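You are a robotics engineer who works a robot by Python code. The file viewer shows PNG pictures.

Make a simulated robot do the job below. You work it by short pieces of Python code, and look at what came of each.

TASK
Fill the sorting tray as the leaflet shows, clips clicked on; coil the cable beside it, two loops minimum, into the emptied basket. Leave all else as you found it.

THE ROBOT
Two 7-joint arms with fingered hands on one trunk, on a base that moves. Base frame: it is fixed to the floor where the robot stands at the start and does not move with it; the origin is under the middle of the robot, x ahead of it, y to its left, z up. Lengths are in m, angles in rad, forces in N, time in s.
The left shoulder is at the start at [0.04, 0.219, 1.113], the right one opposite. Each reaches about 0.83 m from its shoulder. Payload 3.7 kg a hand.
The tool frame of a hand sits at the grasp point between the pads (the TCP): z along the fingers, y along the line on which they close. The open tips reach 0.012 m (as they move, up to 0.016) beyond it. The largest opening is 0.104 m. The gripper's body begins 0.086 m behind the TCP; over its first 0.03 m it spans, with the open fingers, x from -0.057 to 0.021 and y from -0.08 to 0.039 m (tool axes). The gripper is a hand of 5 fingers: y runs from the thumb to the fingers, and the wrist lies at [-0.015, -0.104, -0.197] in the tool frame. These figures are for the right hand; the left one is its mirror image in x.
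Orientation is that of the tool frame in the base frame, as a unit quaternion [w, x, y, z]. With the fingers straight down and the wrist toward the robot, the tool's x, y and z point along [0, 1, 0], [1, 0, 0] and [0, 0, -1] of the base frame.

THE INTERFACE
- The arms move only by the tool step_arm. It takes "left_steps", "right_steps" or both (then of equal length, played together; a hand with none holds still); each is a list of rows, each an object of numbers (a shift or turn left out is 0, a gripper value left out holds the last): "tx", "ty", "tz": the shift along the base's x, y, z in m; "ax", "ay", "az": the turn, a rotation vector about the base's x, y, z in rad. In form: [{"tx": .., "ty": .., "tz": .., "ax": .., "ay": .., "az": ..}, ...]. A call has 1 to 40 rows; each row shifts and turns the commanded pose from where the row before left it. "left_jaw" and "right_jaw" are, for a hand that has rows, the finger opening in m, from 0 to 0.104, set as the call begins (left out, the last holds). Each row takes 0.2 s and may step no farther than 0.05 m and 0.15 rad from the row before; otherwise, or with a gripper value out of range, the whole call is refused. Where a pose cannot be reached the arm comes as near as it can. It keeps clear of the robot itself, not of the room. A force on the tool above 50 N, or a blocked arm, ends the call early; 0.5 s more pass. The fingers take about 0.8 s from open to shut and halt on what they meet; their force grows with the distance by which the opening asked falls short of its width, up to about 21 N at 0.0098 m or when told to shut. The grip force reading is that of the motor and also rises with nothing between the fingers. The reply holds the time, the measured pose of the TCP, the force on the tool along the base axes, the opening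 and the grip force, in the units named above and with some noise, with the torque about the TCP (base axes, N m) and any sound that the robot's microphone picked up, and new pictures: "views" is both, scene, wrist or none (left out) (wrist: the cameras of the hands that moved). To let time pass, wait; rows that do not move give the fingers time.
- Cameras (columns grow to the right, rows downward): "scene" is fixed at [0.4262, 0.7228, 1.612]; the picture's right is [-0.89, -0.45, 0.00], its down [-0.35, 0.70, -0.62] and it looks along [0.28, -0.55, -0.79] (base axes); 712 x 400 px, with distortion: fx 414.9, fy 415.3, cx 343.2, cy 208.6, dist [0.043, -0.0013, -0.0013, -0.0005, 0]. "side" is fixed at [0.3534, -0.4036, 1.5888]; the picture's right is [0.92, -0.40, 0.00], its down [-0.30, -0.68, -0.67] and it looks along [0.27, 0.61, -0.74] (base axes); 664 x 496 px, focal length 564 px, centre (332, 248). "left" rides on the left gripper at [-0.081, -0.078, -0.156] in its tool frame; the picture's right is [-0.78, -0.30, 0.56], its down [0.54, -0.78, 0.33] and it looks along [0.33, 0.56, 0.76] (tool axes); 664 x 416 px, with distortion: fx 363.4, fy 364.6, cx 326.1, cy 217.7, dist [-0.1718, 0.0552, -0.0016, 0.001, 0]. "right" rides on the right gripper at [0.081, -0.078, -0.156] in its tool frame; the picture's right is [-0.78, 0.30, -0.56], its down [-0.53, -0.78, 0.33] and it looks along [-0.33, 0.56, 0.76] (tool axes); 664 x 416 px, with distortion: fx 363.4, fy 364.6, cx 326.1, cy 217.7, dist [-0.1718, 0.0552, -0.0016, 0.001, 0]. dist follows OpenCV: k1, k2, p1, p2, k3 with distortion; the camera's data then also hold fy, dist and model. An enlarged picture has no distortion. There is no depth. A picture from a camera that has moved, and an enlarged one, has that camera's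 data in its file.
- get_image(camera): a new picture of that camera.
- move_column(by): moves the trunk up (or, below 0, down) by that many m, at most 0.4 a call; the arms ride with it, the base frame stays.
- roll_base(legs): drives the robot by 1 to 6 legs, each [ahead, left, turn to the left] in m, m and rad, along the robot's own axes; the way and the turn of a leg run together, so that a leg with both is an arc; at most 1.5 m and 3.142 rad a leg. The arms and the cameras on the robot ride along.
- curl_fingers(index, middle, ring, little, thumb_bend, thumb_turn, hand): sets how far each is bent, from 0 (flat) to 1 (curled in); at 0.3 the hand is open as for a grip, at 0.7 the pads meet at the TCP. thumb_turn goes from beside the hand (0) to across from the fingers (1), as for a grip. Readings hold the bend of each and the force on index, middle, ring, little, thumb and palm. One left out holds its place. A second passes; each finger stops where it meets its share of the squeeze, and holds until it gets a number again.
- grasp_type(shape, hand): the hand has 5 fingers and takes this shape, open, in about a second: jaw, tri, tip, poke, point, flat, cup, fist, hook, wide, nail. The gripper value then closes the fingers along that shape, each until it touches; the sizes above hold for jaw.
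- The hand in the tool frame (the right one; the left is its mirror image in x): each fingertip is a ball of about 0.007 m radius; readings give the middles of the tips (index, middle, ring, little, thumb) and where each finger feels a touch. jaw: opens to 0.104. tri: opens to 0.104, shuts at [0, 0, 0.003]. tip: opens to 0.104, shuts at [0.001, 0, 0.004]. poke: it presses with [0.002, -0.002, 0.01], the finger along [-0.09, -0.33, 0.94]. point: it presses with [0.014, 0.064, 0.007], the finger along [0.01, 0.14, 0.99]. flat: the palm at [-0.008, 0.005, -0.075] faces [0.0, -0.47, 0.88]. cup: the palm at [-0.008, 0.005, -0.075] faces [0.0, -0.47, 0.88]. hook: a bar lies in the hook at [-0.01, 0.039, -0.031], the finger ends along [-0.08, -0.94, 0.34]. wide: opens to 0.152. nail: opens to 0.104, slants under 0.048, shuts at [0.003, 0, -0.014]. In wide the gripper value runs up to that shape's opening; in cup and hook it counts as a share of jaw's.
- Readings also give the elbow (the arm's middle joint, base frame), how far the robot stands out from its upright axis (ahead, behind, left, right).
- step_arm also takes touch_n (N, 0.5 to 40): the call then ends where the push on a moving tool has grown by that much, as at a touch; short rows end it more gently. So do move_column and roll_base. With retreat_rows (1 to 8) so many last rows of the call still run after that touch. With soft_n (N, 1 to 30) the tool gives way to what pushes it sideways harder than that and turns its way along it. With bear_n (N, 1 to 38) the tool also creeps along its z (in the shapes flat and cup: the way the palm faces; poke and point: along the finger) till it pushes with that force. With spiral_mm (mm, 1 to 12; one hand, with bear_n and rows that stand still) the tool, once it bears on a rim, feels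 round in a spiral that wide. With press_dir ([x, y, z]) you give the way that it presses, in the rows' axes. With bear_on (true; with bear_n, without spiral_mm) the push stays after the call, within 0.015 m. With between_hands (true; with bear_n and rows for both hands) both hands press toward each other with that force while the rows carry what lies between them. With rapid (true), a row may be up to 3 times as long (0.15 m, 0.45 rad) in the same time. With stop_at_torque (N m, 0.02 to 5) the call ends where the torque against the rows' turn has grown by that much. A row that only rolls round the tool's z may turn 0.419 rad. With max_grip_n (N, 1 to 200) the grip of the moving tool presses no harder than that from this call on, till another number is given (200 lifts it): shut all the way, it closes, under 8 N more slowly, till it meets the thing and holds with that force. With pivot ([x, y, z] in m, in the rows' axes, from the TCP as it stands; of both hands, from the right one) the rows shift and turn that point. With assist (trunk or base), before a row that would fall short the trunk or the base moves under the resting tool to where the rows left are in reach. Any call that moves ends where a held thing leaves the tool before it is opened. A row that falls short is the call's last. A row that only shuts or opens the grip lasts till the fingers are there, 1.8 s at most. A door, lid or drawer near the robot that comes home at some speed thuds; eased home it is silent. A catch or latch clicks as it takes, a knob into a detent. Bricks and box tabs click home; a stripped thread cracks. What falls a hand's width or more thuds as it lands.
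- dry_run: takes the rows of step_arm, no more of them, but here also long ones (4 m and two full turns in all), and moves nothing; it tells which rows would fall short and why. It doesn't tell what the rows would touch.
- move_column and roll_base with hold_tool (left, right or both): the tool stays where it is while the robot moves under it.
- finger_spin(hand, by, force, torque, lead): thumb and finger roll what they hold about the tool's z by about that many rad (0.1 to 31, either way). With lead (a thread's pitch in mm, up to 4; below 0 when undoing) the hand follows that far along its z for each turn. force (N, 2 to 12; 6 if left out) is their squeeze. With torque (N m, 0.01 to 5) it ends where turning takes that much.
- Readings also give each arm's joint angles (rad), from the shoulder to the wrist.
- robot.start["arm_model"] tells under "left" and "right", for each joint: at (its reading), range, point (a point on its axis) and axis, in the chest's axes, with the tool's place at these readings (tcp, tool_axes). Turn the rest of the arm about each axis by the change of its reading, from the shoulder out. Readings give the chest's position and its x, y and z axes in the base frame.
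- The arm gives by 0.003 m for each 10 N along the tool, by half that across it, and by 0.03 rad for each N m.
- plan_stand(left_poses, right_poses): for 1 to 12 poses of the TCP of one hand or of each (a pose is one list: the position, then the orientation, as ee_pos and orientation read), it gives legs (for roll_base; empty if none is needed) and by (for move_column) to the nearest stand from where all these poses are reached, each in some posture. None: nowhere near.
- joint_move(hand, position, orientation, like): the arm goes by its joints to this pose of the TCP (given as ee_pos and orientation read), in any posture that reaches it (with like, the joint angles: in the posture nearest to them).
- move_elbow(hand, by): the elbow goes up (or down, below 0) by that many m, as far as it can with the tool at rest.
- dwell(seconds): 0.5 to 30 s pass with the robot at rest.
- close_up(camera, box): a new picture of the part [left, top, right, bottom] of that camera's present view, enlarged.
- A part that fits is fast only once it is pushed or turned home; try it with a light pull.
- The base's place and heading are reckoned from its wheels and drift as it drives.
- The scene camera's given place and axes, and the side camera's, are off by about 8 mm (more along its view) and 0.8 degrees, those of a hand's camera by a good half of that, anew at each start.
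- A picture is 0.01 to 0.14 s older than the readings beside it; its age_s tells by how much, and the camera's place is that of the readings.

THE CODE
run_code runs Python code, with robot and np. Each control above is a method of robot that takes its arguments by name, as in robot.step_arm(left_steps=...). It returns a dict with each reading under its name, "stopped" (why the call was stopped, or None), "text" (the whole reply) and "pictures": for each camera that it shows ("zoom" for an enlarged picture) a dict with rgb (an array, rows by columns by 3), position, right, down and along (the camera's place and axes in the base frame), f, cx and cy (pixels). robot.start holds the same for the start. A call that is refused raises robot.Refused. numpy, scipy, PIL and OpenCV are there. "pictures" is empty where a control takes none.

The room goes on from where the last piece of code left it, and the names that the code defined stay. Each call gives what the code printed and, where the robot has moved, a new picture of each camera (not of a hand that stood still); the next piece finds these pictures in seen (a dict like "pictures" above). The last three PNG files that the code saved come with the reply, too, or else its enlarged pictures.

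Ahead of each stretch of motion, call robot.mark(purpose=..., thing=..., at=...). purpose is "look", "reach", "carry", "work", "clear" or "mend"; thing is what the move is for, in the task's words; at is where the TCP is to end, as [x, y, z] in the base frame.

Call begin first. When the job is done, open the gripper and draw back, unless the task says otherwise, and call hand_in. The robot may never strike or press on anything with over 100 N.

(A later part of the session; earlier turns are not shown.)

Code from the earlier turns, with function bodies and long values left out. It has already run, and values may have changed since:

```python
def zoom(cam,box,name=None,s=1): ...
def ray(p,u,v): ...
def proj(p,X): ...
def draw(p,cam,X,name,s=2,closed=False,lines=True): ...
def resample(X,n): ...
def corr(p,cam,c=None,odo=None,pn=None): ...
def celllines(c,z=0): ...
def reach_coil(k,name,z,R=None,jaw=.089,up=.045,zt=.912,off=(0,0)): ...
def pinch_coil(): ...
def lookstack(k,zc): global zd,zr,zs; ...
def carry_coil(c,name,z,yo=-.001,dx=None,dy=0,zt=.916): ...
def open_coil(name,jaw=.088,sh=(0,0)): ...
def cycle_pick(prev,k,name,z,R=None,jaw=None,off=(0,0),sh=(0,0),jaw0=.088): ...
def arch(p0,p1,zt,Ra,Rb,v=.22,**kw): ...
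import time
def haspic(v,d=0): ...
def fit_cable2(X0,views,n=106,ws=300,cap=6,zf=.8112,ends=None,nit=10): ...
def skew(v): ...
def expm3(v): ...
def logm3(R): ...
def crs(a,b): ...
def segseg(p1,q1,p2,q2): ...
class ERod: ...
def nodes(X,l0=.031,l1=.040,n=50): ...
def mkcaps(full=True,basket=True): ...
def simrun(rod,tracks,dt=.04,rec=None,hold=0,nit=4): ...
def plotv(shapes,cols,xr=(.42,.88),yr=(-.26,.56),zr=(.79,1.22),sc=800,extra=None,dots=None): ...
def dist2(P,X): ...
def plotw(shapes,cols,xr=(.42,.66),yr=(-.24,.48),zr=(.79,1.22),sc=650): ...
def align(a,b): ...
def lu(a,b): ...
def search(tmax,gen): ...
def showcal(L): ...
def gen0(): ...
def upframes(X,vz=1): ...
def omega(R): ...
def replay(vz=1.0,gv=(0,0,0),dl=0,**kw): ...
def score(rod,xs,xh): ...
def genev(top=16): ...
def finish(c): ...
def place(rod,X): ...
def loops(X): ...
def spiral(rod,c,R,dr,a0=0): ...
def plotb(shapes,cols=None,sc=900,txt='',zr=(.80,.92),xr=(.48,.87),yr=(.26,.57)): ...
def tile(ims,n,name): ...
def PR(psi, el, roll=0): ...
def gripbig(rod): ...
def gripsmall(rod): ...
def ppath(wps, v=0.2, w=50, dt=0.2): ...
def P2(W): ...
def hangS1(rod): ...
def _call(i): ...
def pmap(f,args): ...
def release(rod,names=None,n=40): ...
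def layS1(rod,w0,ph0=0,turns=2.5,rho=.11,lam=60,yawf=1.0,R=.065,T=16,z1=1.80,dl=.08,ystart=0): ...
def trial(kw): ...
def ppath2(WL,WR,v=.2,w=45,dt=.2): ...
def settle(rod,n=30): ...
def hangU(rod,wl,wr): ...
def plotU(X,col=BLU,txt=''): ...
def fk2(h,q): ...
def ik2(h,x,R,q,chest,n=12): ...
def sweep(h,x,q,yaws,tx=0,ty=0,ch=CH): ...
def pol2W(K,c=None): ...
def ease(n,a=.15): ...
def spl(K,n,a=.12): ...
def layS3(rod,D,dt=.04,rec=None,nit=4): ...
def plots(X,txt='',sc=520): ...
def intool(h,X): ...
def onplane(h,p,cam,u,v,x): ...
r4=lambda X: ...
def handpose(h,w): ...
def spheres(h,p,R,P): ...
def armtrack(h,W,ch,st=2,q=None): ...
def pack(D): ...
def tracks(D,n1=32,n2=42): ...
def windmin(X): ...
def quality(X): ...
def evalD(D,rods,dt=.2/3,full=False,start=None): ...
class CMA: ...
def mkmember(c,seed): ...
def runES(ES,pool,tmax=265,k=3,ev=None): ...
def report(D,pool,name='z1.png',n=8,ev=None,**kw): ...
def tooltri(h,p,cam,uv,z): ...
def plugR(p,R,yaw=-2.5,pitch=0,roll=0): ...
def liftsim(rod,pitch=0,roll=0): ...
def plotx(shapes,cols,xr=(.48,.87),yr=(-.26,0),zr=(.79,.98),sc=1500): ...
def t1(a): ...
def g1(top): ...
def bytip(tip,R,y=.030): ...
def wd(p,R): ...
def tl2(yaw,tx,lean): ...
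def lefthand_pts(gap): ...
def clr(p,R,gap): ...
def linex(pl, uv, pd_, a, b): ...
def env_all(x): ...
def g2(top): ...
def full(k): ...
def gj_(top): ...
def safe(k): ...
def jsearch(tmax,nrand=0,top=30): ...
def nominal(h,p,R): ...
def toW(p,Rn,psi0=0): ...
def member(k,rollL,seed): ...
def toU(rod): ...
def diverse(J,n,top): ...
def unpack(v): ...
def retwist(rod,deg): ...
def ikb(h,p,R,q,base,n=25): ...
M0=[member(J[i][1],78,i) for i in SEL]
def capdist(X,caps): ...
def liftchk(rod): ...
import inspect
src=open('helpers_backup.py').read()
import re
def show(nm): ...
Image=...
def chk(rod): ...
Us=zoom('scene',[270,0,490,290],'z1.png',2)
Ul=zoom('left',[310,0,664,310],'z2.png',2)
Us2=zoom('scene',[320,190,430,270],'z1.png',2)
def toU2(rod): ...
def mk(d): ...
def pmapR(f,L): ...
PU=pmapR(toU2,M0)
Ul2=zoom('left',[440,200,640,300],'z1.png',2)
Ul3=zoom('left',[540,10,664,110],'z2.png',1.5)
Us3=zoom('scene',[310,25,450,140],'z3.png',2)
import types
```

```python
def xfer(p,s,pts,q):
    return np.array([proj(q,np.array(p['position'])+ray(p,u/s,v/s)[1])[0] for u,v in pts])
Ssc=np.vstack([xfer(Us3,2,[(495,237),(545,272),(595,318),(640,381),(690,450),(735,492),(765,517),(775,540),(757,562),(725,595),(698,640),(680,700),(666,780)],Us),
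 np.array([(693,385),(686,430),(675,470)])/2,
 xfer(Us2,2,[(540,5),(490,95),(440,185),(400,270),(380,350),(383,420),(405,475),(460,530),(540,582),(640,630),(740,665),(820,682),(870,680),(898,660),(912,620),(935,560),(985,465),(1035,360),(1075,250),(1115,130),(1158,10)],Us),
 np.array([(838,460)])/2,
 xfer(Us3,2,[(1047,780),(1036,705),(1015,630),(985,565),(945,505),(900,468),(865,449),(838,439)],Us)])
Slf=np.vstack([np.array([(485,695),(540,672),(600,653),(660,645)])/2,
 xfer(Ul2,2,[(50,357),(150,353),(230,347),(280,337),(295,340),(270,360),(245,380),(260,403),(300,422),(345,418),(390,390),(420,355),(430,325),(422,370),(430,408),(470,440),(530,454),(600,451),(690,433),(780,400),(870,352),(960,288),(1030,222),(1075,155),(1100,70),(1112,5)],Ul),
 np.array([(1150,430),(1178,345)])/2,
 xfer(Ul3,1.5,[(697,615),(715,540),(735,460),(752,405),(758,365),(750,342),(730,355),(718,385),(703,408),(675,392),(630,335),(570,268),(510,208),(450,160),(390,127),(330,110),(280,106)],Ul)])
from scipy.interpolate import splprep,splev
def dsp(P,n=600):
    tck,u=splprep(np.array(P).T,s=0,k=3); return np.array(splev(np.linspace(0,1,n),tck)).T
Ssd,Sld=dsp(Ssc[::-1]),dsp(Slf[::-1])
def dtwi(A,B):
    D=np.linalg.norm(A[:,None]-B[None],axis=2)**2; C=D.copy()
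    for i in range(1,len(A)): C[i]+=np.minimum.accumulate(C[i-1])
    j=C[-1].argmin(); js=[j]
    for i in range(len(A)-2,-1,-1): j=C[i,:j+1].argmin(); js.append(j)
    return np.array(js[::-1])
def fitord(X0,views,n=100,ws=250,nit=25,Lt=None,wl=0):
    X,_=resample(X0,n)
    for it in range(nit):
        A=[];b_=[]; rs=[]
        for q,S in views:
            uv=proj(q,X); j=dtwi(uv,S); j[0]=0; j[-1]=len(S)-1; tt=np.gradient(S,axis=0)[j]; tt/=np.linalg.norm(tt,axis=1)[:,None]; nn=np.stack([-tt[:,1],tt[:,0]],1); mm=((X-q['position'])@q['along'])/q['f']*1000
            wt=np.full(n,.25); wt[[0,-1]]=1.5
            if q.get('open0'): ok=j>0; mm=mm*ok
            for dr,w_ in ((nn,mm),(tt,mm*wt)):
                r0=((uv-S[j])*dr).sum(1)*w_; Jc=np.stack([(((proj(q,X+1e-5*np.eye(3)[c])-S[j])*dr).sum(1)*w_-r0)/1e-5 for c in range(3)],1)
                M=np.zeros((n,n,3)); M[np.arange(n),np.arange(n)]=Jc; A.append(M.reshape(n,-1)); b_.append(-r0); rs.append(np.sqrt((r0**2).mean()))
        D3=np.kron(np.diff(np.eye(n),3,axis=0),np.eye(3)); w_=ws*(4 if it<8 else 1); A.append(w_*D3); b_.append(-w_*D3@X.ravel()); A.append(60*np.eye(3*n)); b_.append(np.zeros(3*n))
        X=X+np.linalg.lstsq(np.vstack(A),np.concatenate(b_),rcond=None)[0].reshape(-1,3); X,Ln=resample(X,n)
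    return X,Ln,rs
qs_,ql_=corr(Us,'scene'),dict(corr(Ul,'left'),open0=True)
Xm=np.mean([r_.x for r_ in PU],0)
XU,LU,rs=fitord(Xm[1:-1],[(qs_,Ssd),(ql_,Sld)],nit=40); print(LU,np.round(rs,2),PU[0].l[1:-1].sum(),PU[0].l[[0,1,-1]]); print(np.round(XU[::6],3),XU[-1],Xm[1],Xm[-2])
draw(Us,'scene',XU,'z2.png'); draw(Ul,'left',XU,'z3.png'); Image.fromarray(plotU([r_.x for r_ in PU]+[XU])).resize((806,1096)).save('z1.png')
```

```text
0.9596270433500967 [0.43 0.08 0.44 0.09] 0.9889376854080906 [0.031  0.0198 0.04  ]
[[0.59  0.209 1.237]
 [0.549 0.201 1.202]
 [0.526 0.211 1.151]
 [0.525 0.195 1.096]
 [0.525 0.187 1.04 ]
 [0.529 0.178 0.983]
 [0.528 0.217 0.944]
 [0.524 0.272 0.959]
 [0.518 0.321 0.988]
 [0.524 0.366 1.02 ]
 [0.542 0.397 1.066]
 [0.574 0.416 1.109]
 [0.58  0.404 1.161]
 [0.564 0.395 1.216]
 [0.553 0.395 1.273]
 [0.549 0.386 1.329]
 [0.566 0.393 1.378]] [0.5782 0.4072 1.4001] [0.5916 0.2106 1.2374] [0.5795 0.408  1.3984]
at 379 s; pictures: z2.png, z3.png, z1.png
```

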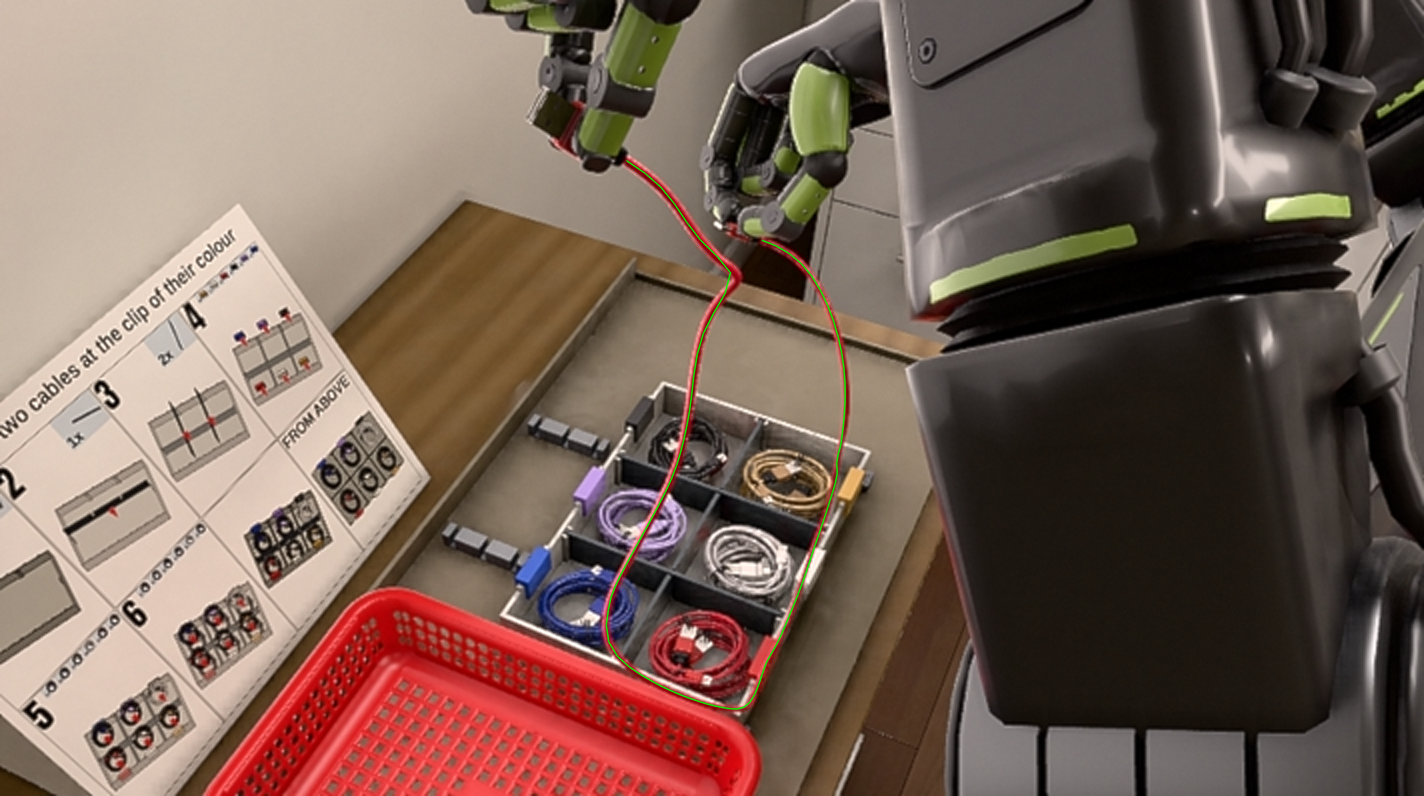

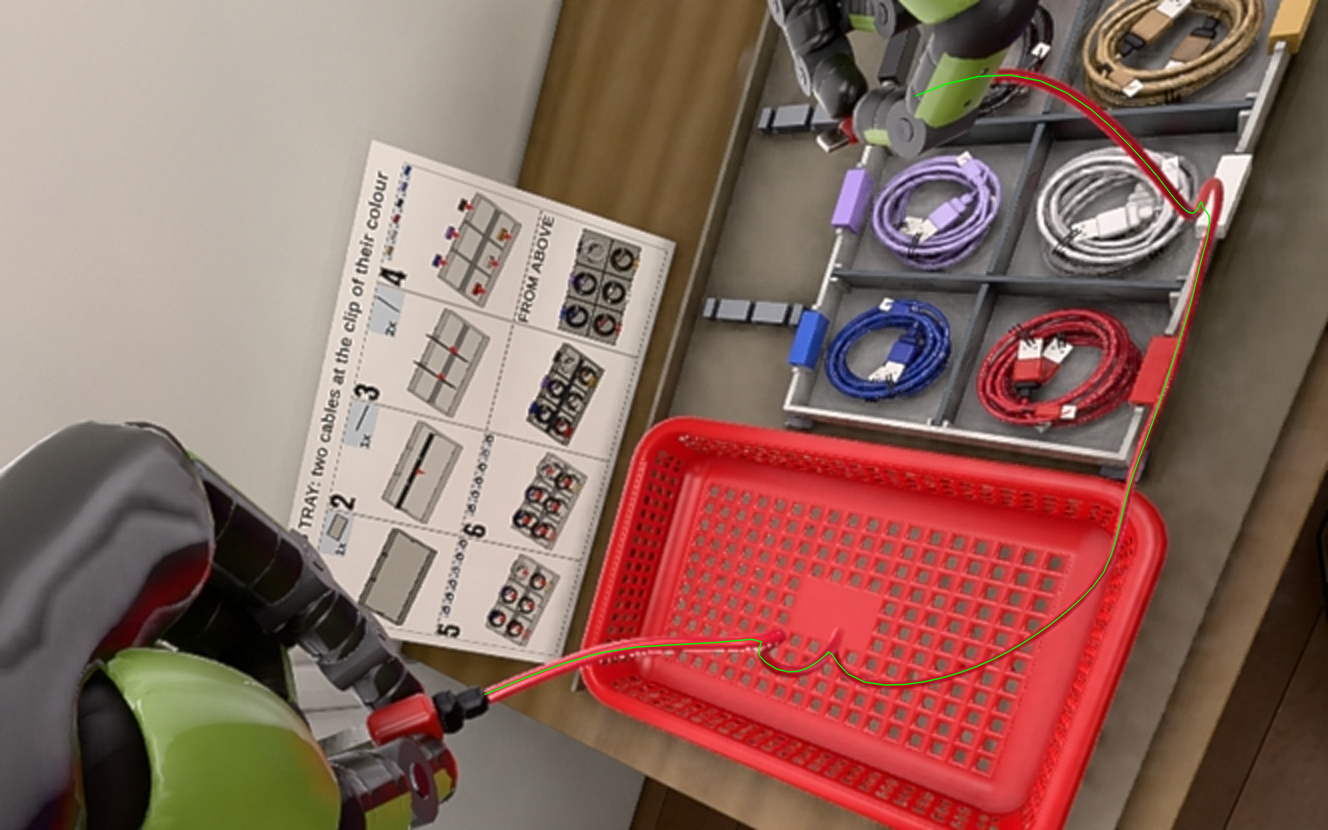

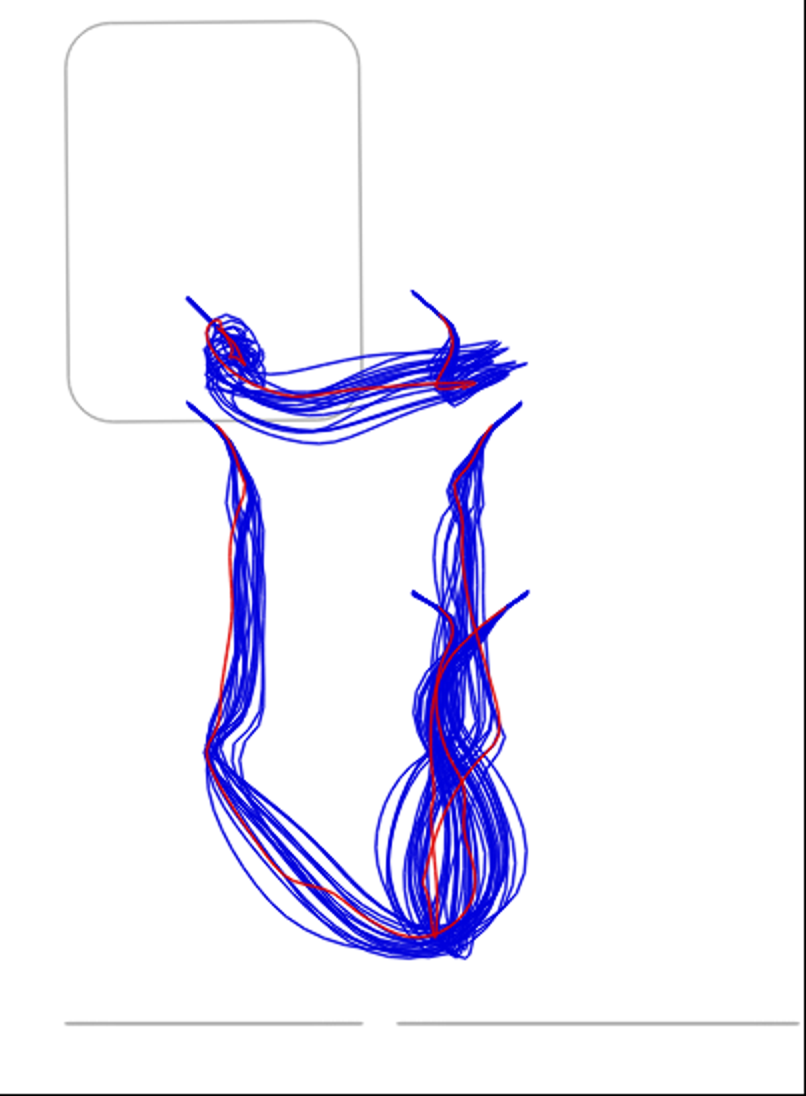

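```python
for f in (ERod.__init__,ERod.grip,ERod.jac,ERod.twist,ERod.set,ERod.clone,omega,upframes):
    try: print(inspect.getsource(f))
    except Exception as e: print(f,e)
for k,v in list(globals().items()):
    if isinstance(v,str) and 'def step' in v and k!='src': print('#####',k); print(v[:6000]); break
print([ (k,np.round(v,3) if not isinstance(v,(dict,type(None))) else v) for k,v in PU[0].grips['L'].items()])
for r_ in PU: print({k:np.round(v,3).tolist() for k,v in r_.par.items()},round(r_.mu,2))
```

```text
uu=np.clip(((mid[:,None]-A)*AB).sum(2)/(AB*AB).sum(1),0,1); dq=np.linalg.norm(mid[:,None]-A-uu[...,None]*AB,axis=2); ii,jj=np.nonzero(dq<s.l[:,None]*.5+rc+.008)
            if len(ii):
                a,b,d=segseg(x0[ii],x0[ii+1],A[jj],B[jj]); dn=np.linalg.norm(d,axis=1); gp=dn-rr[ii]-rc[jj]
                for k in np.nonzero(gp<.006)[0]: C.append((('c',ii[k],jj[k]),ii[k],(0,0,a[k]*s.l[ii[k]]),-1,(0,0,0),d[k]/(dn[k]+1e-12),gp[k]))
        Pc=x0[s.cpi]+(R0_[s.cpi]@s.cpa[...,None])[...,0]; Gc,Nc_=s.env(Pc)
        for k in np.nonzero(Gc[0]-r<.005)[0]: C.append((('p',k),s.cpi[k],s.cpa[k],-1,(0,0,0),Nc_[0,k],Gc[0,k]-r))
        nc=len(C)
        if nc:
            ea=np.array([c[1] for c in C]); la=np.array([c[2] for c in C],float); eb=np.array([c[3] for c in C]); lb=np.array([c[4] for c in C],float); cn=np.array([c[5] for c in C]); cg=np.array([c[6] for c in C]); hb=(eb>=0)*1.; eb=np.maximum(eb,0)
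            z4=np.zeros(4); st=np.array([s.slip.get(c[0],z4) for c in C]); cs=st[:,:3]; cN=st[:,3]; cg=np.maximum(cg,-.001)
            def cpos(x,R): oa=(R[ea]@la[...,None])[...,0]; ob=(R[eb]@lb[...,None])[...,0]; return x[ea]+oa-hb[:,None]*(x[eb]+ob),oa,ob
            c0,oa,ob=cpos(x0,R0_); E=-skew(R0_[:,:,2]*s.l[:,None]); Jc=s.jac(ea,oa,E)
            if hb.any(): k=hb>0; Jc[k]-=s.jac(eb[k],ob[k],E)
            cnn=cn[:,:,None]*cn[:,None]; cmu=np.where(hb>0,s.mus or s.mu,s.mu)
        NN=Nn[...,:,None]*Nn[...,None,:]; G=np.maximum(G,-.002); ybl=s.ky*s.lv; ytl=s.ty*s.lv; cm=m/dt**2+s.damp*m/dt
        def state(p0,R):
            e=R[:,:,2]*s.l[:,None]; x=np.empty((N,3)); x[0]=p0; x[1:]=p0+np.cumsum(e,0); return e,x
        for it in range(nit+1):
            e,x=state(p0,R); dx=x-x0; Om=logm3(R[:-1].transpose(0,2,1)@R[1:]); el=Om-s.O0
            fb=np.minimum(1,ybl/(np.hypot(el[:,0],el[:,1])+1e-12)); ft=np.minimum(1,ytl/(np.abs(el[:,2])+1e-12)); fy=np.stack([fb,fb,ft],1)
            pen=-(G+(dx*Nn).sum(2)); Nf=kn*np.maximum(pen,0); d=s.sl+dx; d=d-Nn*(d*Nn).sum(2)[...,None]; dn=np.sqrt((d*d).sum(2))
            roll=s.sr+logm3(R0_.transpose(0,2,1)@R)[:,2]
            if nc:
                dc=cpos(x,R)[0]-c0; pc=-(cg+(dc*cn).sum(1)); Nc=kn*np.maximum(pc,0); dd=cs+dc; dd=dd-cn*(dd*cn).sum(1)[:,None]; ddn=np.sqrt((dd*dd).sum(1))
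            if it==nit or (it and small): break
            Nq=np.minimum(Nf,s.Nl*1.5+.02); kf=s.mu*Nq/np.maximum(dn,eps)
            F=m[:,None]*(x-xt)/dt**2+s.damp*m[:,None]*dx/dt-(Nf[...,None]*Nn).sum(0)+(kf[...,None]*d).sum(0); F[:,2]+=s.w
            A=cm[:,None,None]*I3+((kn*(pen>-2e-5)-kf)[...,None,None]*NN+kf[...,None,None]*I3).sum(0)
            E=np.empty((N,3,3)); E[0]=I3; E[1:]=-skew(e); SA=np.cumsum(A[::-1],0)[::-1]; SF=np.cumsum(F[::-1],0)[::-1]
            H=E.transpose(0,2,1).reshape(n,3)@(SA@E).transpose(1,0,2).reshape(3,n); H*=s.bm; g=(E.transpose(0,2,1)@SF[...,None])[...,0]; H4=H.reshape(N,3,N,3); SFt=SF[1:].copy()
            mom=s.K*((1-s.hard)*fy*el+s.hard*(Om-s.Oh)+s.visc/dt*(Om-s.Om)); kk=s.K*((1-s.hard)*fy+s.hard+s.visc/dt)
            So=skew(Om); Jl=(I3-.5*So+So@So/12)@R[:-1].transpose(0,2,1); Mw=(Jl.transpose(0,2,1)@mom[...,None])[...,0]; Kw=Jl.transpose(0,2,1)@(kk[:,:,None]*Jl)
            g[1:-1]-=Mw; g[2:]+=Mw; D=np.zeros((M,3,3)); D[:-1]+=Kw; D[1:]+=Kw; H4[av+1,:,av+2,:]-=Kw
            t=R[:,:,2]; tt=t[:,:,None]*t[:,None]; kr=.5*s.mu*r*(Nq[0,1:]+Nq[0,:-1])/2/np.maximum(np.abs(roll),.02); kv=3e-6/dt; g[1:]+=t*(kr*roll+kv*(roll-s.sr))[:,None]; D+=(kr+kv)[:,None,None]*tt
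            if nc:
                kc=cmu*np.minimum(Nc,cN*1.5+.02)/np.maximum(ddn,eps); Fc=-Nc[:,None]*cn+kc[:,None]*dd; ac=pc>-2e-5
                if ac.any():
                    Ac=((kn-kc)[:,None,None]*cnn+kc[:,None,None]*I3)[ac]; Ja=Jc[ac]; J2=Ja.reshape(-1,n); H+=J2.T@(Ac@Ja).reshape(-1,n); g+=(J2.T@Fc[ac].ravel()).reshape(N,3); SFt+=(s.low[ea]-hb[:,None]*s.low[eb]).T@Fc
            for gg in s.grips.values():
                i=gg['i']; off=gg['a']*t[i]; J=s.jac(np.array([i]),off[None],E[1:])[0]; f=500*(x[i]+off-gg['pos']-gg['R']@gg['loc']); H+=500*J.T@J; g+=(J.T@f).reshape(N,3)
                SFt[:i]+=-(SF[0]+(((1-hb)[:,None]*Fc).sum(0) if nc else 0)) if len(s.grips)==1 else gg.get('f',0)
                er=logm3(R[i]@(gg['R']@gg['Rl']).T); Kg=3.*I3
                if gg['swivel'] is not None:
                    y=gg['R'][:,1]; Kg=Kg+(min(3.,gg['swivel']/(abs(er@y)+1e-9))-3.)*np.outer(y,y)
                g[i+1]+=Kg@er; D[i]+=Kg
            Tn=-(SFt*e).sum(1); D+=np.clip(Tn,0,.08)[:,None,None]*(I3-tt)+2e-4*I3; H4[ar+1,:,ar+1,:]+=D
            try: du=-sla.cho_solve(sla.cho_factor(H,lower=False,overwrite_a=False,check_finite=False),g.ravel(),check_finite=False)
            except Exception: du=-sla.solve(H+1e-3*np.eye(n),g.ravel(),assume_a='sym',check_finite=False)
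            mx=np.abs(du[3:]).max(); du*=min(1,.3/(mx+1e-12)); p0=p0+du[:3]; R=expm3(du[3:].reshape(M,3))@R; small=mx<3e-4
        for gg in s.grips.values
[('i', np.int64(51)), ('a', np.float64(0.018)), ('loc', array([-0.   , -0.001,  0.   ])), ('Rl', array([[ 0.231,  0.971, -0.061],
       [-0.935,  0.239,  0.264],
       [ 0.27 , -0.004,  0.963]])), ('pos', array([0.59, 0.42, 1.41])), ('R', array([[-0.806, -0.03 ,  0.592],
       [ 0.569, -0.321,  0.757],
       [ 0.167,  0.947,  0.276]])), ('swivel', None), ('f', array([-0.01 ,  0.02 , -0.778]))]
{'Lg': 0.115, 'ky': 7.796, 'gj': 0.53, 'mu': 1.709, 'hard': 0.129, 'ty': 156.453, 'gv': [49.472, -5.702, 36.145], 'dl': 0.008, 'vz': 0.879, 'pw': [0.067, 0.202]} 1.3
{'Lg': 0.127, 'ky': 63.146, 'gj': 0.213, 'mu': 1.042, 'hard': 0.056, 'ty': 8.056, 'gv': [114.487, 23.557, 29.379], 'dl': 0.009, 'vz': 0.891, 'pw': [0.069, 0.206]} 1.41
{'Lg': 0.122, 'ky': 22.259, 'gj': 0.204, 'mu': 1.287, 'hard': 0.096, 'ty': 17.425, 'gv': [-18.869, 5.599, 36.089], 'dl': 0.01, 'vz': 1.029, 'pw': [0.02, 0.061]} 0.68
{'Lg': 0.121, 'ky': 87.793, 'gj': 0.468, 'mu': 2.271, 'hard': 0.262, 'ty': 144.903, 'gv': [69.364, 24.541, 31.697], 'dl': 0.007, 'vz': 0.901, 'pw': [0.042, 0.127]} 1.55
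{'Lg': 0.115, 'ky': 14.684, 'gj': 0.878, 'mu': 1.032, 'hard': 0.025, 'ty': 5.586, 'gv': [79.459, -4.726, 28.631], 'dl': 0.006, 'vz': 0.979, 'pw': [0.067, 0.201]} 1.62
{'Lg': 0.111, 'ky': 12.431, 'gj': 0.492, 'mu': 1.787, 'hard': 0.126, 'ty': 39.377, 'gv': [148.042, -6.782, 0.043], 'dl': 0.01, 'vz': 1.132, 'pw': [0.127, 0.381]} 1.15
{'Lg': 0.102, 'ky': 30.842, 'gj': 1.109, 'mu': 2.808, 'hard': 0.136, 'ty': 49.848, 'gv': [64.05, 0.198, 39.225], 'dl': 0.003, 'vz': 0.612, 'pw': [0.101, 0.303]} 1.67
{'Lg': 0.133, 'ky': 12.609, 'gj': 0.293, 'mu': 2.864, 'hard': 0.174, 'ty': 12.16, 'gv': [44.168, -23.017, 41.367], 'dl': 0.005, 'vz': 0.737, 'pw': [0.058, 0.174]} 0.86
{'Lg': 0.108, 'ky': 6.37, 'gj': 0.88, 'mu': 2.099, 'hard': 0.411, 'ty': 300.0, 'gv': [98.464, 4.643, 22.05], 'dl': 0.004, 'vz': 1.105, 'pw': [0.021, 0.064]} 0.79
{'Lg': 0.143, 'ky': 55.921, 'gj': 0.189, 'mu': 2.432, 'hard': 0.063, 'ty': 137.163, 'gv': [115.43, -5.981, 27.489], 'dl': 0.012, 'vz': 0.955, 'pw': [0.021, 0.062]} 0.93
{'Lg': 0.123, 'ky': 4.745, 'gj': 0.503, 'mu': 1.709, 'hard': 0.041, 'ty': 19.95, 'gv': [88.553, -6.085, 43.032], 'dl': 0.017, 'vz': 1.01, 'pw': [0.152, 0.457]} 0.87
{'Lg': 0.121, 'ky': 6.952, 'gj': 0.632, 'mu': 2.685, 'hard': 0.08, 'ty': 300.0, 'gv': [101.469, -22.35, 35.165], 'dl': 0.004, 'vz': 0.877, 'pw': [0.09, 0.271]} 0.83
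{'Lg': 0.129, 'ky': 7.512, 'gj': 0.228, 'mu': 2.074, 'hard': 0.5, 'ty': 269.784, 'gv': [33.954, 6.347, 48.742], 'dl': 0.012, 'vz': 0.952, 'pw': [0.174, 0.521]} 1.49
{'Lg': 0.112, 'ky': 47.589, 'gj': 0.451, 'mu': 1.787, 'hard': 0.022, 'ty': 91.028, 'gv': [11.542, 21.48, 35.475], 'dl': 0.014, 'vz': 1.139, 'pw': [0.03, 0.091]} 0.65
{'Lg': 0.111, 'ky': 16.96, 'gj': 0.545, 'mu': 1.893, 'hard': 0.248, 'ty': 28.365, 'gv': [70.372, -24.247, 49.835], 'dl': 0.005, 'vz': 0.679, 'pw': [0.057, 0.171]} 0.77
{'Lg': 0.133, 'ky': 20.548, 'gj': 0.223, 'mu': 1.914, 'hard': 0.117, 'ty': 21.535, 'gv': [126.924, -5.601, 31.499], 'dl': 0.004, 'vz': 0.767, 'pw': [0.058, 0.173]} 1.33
at 379 s; pictures: none, as the robot has not moved
```

```python
r_=PU[0]; print(r_.K[[0,5,50]]*r_.lv[[0,5,50],None],r_.Lg**3,r_.w[[0,1,2,10,-3,-2,-1]],r_.l[[0,10,-1]], r_.grips['R'])
def dtwf(A,B):
    D=np.linalg.norm(A[:,None]-B[None],axis=2); n,m=D.shape; C=np.zeros((n,m)); C[0]=np.cumsum(D[0])
    for i in range(1,n):
        t=D[i]+np.minimum(C[i-1],np.r_[np.inf,C[i-1,:-1]]); cs=np.cumsum(D[i]); C[i]=np.minimum.accumulate(t-cs)+cs
    i,j=n-1,m-1; P=[(i,j)]
    while i or j:
        c=[C[i-1,j-1] if i and j else np.inf,C[i-1,j] if i else np.inf,C[i,j-1] if j else np.inf]; k=int(np.argmin(c)); i-=k!=2; j-=k!=1; P.append((i,j))
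    return np.array(P[::-1])
def rs2(S,n):
    d=np.r_[0,np.cumsum(np.linalg.norm(np.diff(S,axis=0),axis=1))]; u=np.linspace(0,d[-1],n); return np.stack([np.interp(u,d,S[:,k]) for k in range(S.shape[1])],1)
def up_mat(N,k=4):   # Catmull-like upsampling of the inner nodes
    from scipy.interpolate import CubicSpline
    t=np.arange(N-2); u=np.linspace(0,N-3,(N-3)*k+1); W=.5*CubicSpline(t,np.eye(N-2))(u)+.5*np.stack([np.interp(u,t,e) for e in np.eye(N-2)],1); return np.c_[np.zeros(len(u)),W,np.zeros(len(u))]
UPM=up_mat(53)
def gripres(g,x,R):
    i=g['i']; return x[...,i,:]+g['a']*R[...,i,:,2]-g['pos']-g['R']@g['loc'], logm3((R[...,i,:,:]@(g['R']@g['Rl']).T).reshape(-1,3,3)).reshape(R.shape[:-3]+(3,))
def rod_batch(rod,R,p0,n0,m0,lg):
    e=R[...,2]*rod.l[:,None]; x=np.concatenate([p0[:,None],p0[:,None]+np.cumsum(e,1)],1); B=len(R)
    Om=logm3((R[:,:-1].transpose(0,1,3,2)@R[:,1:]).reshape(-1,3,3)).reshape(B,-1,3)
    n=n0[:,None]+np.cumsum(rod.w)[:-1,None]*[0,0,1.]     # internal force in the segments
    m=m0[:,None]-np.cumsum(np.cross(e,n),1)[:,:-1]        # moment at the joints
    So=skew(Om.reshape(-1,3)).reshape(B,-1,3,3); mb=((np.eye(3)+.5*So+So@So/6).transpose(0,1,3,2)@(R[:,:-1].transpose(0,1,3,2)@m[...,None]))[...,0]
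    return x,Om,mb/(rod.K*np.exp(3*lg)[:,None,None])
def fitrod(rod,views,sb=.035,sc=.03,sig=1.5,nit=22,seed=0,verbose=False):
    rod=rod.clone(); rg=np.random.default_rng(seed); R=rod.R.copy(); p0=rod.x[0].copy(); Oe=(1-rod.hard)*rod.O0+rod.hard*rod.Oh; M=rod.M; ii=np.arange(M-1)
    f=lambda v:(rod_batch(rod,R[None],p0[None],v[None,:3],v[None,3:]*.01,np.zeros(1))[2][0]-(rod.Om-Oe)).ravel()
    f0=f(np.zeros(6)); Jn=np.stack([f(e_)-f0 for e_ in np.eye(6)],1); v=np.linalg.lstsq(Jn,-f0,rcond=None)[0]; n0,m0=v[:3],v[3:]*.01; e0=np.abs(f(v)).max(); lg=0.
    s=np.ones(M-1); s[44:]=2.5; s[:2]=2; Kc=np.exp(-.5*((ii[:,None]-ii)/3.)**2); Cb=(sb**2*np.eye(M-1)+sc**2*Kc)*s[:,None]*s; Ct=.01**2*np.eye(M-1)+.02**2*Kc+.012**2; Ct[-1,-1]+=.3**2
    Lb,Lt=np.linalg.inv(np.linalg.cholesky(Cb)),np.linalg.inv(np.linalg.cholesky(Ct)); nv=M*3+10; lam=3.
    def res(dv,cor):
        B=len(dv); Rr=expm3(dv[:,:M*3].reshape(-1,3)).reshape(B,M,3,3)@R; q=dv[:,M*3:]; x,Om,el=rod_batch(rod,Rr,p0+q[:,:3]*.1,n0+q[:,3:6],m0+q[:,6:9]*.05,lg+q[:,9]); d=Om-el-Oe
        out=[d[...,0]@Lb.T,d[...,1]@Lb.T,d[...,2]@Lt.T,((lg+q[:,9])/.06)[:,None]]
        for g in rod.grips.values(): a_,b_=gripres(g,x,Rr); out+=[a_/.001,b_/.05]
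        nprior=sum(o.shape[1] for o in out); Y=UPM@x
        for (qq,_,_),(ia,Sj,nn,tt,w_) in zip(views,cor):
            uv=proj(qq,Y[:,ia].reshape(-1,3)).reshape(B,-1,2)-Sj; out+=[(uv*nn).sum(2)*w_,(uv*tt).sum(2)*w_*.35]
        return np.concatenate(out,1),x,d,nprior
    for it in range(nit):
        x=rod_batch(rod,R[None],p0[None],n0[None],m0[None],np.array([lg]))[0][0]; Y=UPM@x; cor=[]
        for qq,S,(s0,s1) in views:
            idx=np.arange(s0,len(Y)-s1); uv=proj(qq,Y[idx]); Pq=dtwf(uv,S); ok=np.ones(len(Pq),bool)
            if s0: ok&=Pq[:,1]>0
            if s1: ok&=Pq[:,1]<len(S)-1
            Pq=Pq[ok][::2]; ia=idx[Pq[:,0]]; tt=np.gradient(S,axis=0)[Pq[:,1]]; tt/=np.linalg.norm(tt,axis=1)[:,None]; mm=((Y[ia]-qq['position'])@qq['along'])/qq['f']*1000
            cor.append((ia,S[Pq[:,1]],np.stack([-tt[:,1],tt[:,0]],1),tt,mm/(sig*max(1,6-it*.6))*np.sqrt(50/len(ia))))
        rr,_,_,npr=res(np.vstack([np.zeros(nv),np.eye(nv)*1e-5]),cor); r0=rr[0]; Jm=(rr[1:]-r0).T/1e-5; H=Jm.T@Jm; g=Jm.T@r0
        dvs=np.array([-np.linalg.solve(H+l_*np.eye(nv),g) for l_ in (1,10,50,300,3000)]); rr,xx,dd,_=res(dvs,cor); k=(rr**2).sum(1).argmin(); dv=dvs[k]
        R=expm3(dv[:M*3].reshape(-1,3))@R; q=dv[M*3:]; p0=p0+q[:3]*.1; n0=n0+q[3:6]; m0=m0+q[6:9]*.05; lg+=q[9]
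        if verbose: print(it,k,(rr[k,:npr]**2).sum().round(1),(rr[k,npr:]**2).sum().round(1))
    rod.R=R; rod.p0=p0; rod.x=xx[k]; rod.Om=omega(R); rod.K=rod.K*np.exp(3*lg); rod.Lg*=np.exp(lg); rod.O0=Oe+dd[k]; rod.Oh=rod.O0.copy(); rod.u=rod.u*0; rod.v=rod.v*0
    el=rod.Om-rod.O0; kmax=(np.hypot(el[:,0],el[:,1])/rod.lv).max(); rod.ky=max(rod.ky,kmax*1.0); rod.ty=max(rod.ty,(np.abs(el[:,2])/rod.lv).max())
    for g in rod.grips.values(): i=g['i']; g['Rl']=g['R'].T@R[i]; g['loc']=g['R'].T@(rod.x[i]+g['a']*R[i][:,2]-g['pos'])
    xf=rod.x.copy(); settle(rod,15); rod.fit=((rr[k,:npr]**2).sum(),(rr[k,npr:]**2).sum(),e0,np.abs(rod.x-xf).max(),kmax); return rod
VU=[(qs_,rs2(Ssd,260),(0,0)),(ql_,rs2(Sld,260),(3,0))]
t0=time.time(); rf=fitrod(PU[0],VU,verbose=True); print(time.time()-t0,rf.fit,rf.Lg)
draw(Us,'scene',rf.x,'z2.png'); draw(Ul,'left',rf.x,'z3.png')
```

```text
[[0.0038 0.0038 0.002 ]
 [0.0015 0.0015 0.0008]
 [0.0038 0.0038 0.002 ]] 0.001503054354275359 [0.0492 0.0591 0.0196 0.0199 0.0199 0.131  0.1211] [0.031  0.0199 0.04  ] {'i': 0, 'a': np.float64(0.01687421699080855), 'loc': array([ 0.0001, -0.0007, -0.0001]), 'Rl': array([[-0.997 , -0.067 , -0.0378],
       [-0.0719,  0.9861,  0.1497],
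       [ 0.0273,  0.152 , -0.988 ]]), 'pos': array([0.6  , 0.22 , 1.245]), 'R': array([[-0.7818, -0.1177,  0.6124],
       [ 0.5632, -0.5548,  0.6124],
       [ 0.2676,  0.8236,  0.5   ]]), 'swivel': None, 'f': array([ 0.0106, -0.0195, -0.5518])}
0 1 10.8 24.2
1 0 9.0 15.1
2 0 10.5 16.4
3 0 12.0 19.6
4 0 14.4 24.1
5 0 17.4 31.3
6 0 22.7 42.4
7 0 33.1 62.0
8 0 60.9 101.2
9 0 78.5 113.5
10 0 79.6 108.9
11 0 79.4 103.9
12 0 79.9 103.3
13 0 80.4 95.5
14 0 80.3 91.7
15 0 81.7 89.7
16 0 82.7 85.3
17 0 83.4 83.1
18 0 84.6 80.6
19 0 85.6 79.8
20 0 86.2 75.8
21 0 86.4 75.0
0.5113158226013184 (np.float64(86.43411755628314), np.float64(74.95535112769754), np.float64(0.003220952667228466), np.float64(0.00192455495327426), np.float64(10.669615690798581)) 0.11790265906520477
at 379 s; pictures: z2.png, z3.png
```

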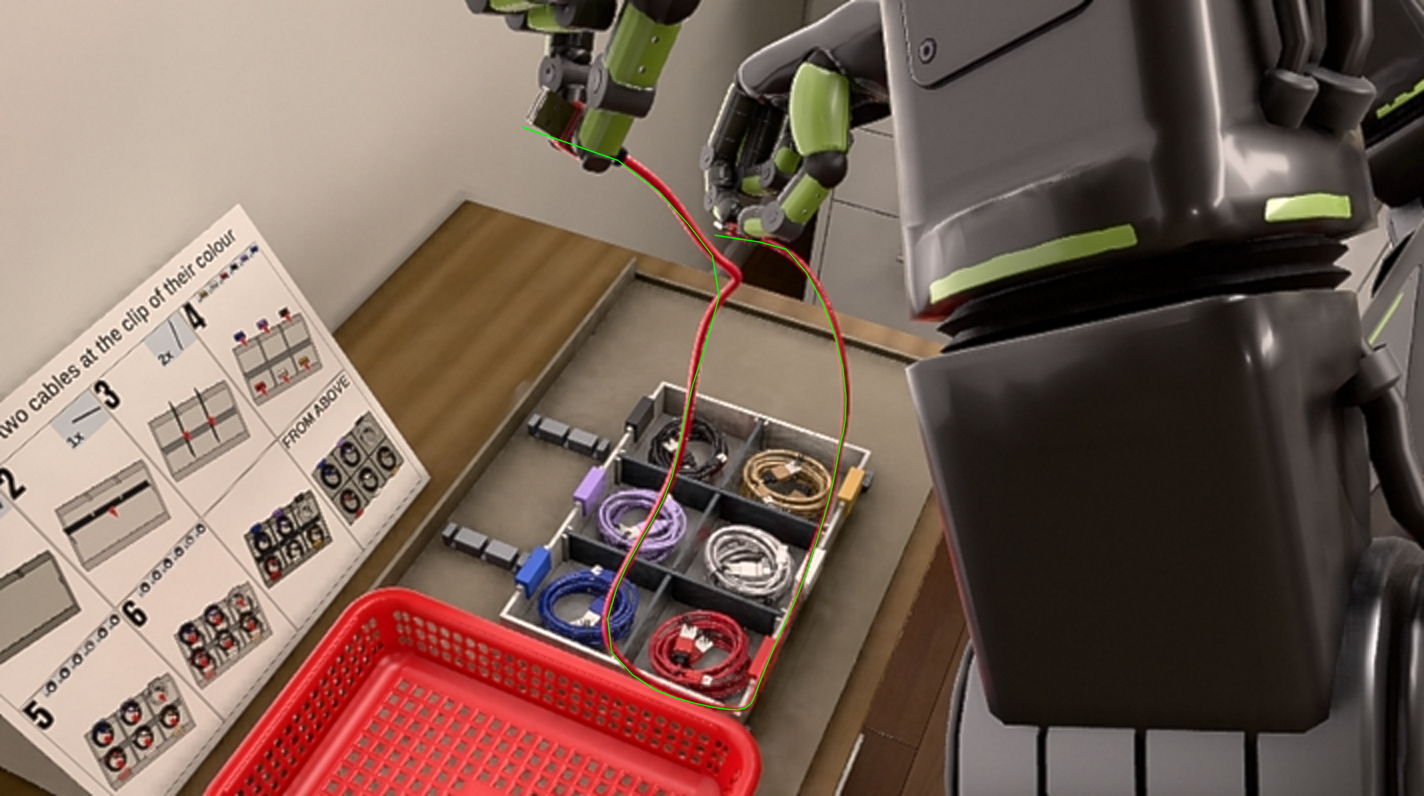

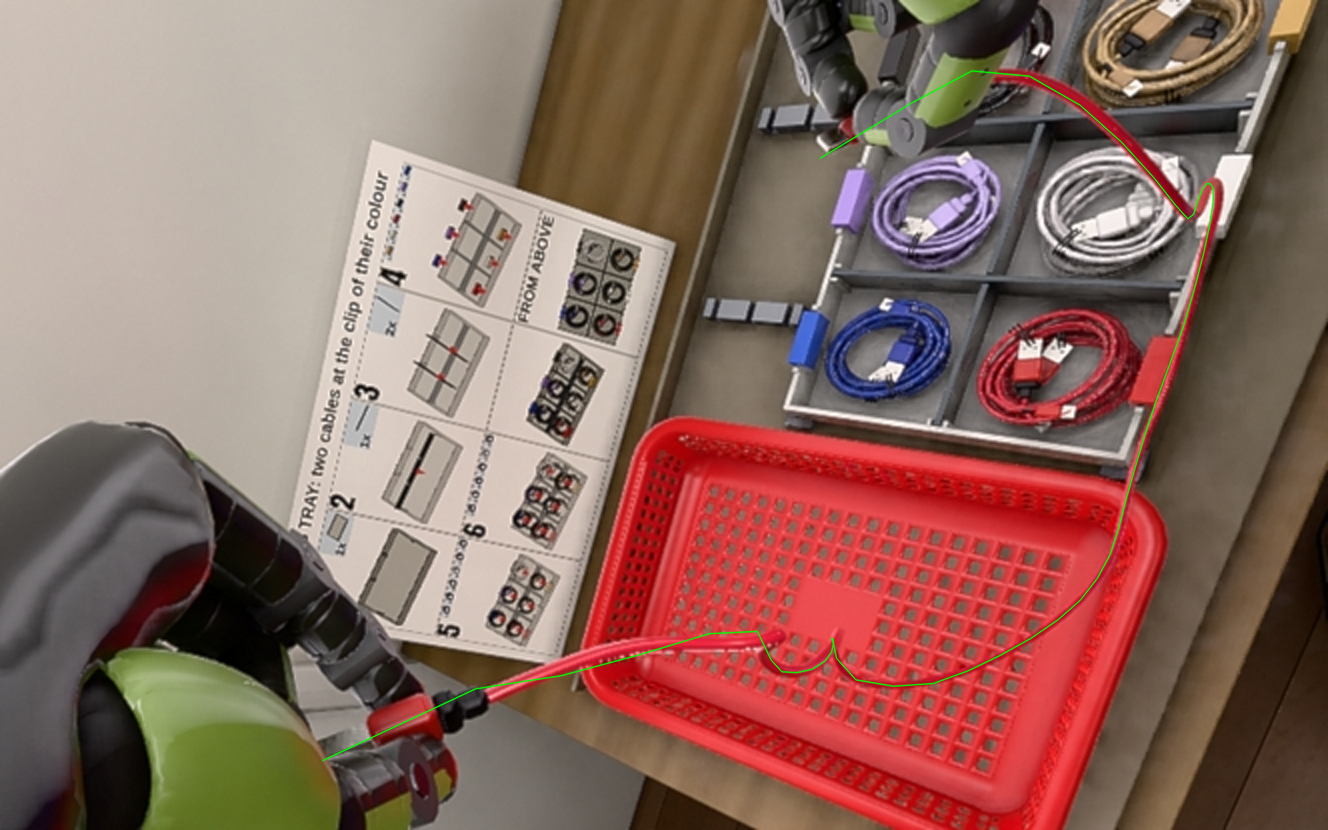

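```python
def scaled(rod,f1,f2):
    rod=rod.clone(); rod.l=rod.l.copy(); rod.l[1:36]*=f1; rod.l[36:-1]*=f2; rod.x=np.vstack([rod.x[0],rod.x[0]+np.cumsum(rod.R[:,:,2]*rod.l[:,None],0)]); rod.p0=rod.x[0].copy(); settle(rod,10); return rod
for f1,f2 in ((1,1),(.99,1),(.98,1),(1,.98),(.99,.98),(.98,.98),(1,.96),(.99,.96),(1.01,.96)):
    o=pmap(lambda r_:fitrod(scaled(r_,f1,f2),VU,nit=28).fit,PU); o=np.array(o); print(f1,f2,np.round(o[:,0]+o[:,1]).astype(int),np.median(o[:,0]).round(),np.median(o[:,1]).round())
```

```text
1 1 [158 158 150 149 130  84 146 105 134  84 121 115  97 174  73  91] 64.0 58.0
0.99 1 [157 162 151 149 131  85 146 106 135  86 121 115  97 174  74  93] 65.0 60.0
0.98 1 [158 162 152 149 134  83 146 107 135  88 119 116  98 174  75  94] 66.0 59.0
1 0.98 [155 154 147 147 124  83 142  98 136  84 120 109  91 174  71  88] 60.0 61.0
0.99 0.98 [150 153 145 149 125  83 144 104 131  85 118 109  91 178  72  87] 61.0 58.0
0.98 0.98 [150 158 149 149 129  88 141 106 132  87 118 110  95 178  75  92] 62.0 61.0
1 0.96 [148 150 144 148 122  89 142 100 136  88 122 110  93 178  75  90] 58.0 61.0
0.99 0.96 [146 152 146 150 127  91 144 102 139  89 121 107  94 186  75  91] 59.0 62.0
1.01 0.96 [150 149 145 146 123  89 141 100 137  88 123 107  94 179  75  91] 58.0 61.0
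at 379 s; pictures: none, as the robot has not moved
```

```python
PF=pmapR(lambda r_:fitrod(scaled(r_,.997,.98),VU,nit=45),PU)
for r_,r0_ in zip(PF,PU): print(np.round(r_.fit,3),'Lg',round(r0_.Lg,3),round(r_.Lg,3),'gj',round(r_.gj,2),'ky',round(r0_.ky,1),'hard',round(r_.hard,2),'tw',np.round(np.degrees((r_.Om-r_.O0)[:,2].sum())),np.round(np.degrees((r0_.Om-r0_.O0)[:,2].sum())), 'tension',np.round(r_.grips['L']['f'],3))
draw(Us,'scene',[r_.x for r_ in PF],'z2.png'); draw(Ul,'left',[r_.x for r_ in PF],'z3.png'); Image.fromarray(plotU([r_.x for r_ in PF]+[XU])).resize((806,1096)).save('z1.png')
```

```text
[84.95  68.714  0.003  0.002 10.773] Lg 0.115 0.118 gj 0.53 ky 7.8 hard 0.13 tw -126.0 -6.0 tension [ 0.012 -0.007 -0.775]
[91.668 59.694  0.01   0.002  6.517] Lg 0.127 0.149 gj 0.21 ky 63.1 hard 0.06 tw 95.0 63.0 tension [-0.011  0.047 -0.768]
[84.205 62.52   0.004  0.002  8.483] Lg 0.122 0.132 gj 0.2 ky 22.3 hard 0.1 tw 1.0 -16.0 tension [-0.003  0.026 -0.642]
[82.192 67.195  0.002  0.002 13.809] Lg 0.121 0.108 gj 0.47 ky 87.8 hard 0.26 tw -132.0 14.0 tension [ 0.007  0.    -0.716]
[69.709 54.956  0.003  0.002 12.078] Lg 0.115 0.124 gj 0.88 ky 14.7 hard 0.02 tw 81.0 121.0 tension [-0.025  0.012 -0.769]
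[28.141 58.63   0.002  0.002 14.354] Lg 0.111 0.108 gj 0.49 ky 12.4 hard 0.13 tw -69.0 -39.0 tension [ 0.001  0.008 -0.975]
[79.95  64.298  0.002  0.002 17.448] Lg 0.102 0.1 gj 1.11 ky 30.8 hard 0.14 tw -98.0 39.0 tension [ 0.011  0.003 -0.892]
[51.349 47.707  0.006  0.002  9.391] Lg 0.133 0.128 gj 0.29 ky 12.6 hard 0.17 tw 25.0 48.0 tension [-0.006  0.025 -0.758]
[76.157 60.121  0.001  0.002 13.1  ] Lg 0.108 0.111 gj 0.88 ky 6.4 hard 0.41 tw -95.0 23.0 tension [ 0.011  0.004 -0.641]
[38.263 45.389  0.006  0.002 10.06 ] Lg 0.143 0.13 gj 0.19 ky 55.9 hard 0.06 tw -88.0 -55.0 tension [ 0.003  0.022 -0.67 ]
[50.444 69.082  0.004  0.002  6.983] Lg 0.123 0.137 gj 0.5 ky 4.7 hard 0.04 tw -73.0 -59.0 tension [ 0.009  0.017 -1.018]
[46.326 62.551  0.002  0.002  9.643] Lg 0.121 0.123 gj 0.63 ky 7.0 hard 0.08 tw -78.0 -20.0 tension [ 0.008  0.011 -0.846]
[41.275 49.559  0.005  0.003  8.622] Lg 0.129 0.126 gj 0.23 ky 7.5 hard 0.5 tw -135.0 -125.0 tension [ 0.007  0.005 -1.109]
[76.767 99.103  0.001  0.002 13.866] Lg 0.112 0.109 gj 0.45 ky 47.6 hard 0.02 tw -51.0 -35.0 tension [-0.002  0.015 -0.69 ]
[26.378 46.65   0.002  0.002 14.654] Lg 0.111 0.106 gj 0.55 ky 17.0 hard 0.25 tw -91.0 -52.0 tension [ 0.005  0.007 -0.762]
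[40.508 45.885  0.009  0.002  8.615] Lg 0.133 0.129 gj 0.22 ky 20.5 hard 0.12 tw -14.0 -4.0 tension [-0.001  0.023 -0.758]
at 379 s; pictures: z2.png, z3.png, z1.png
```

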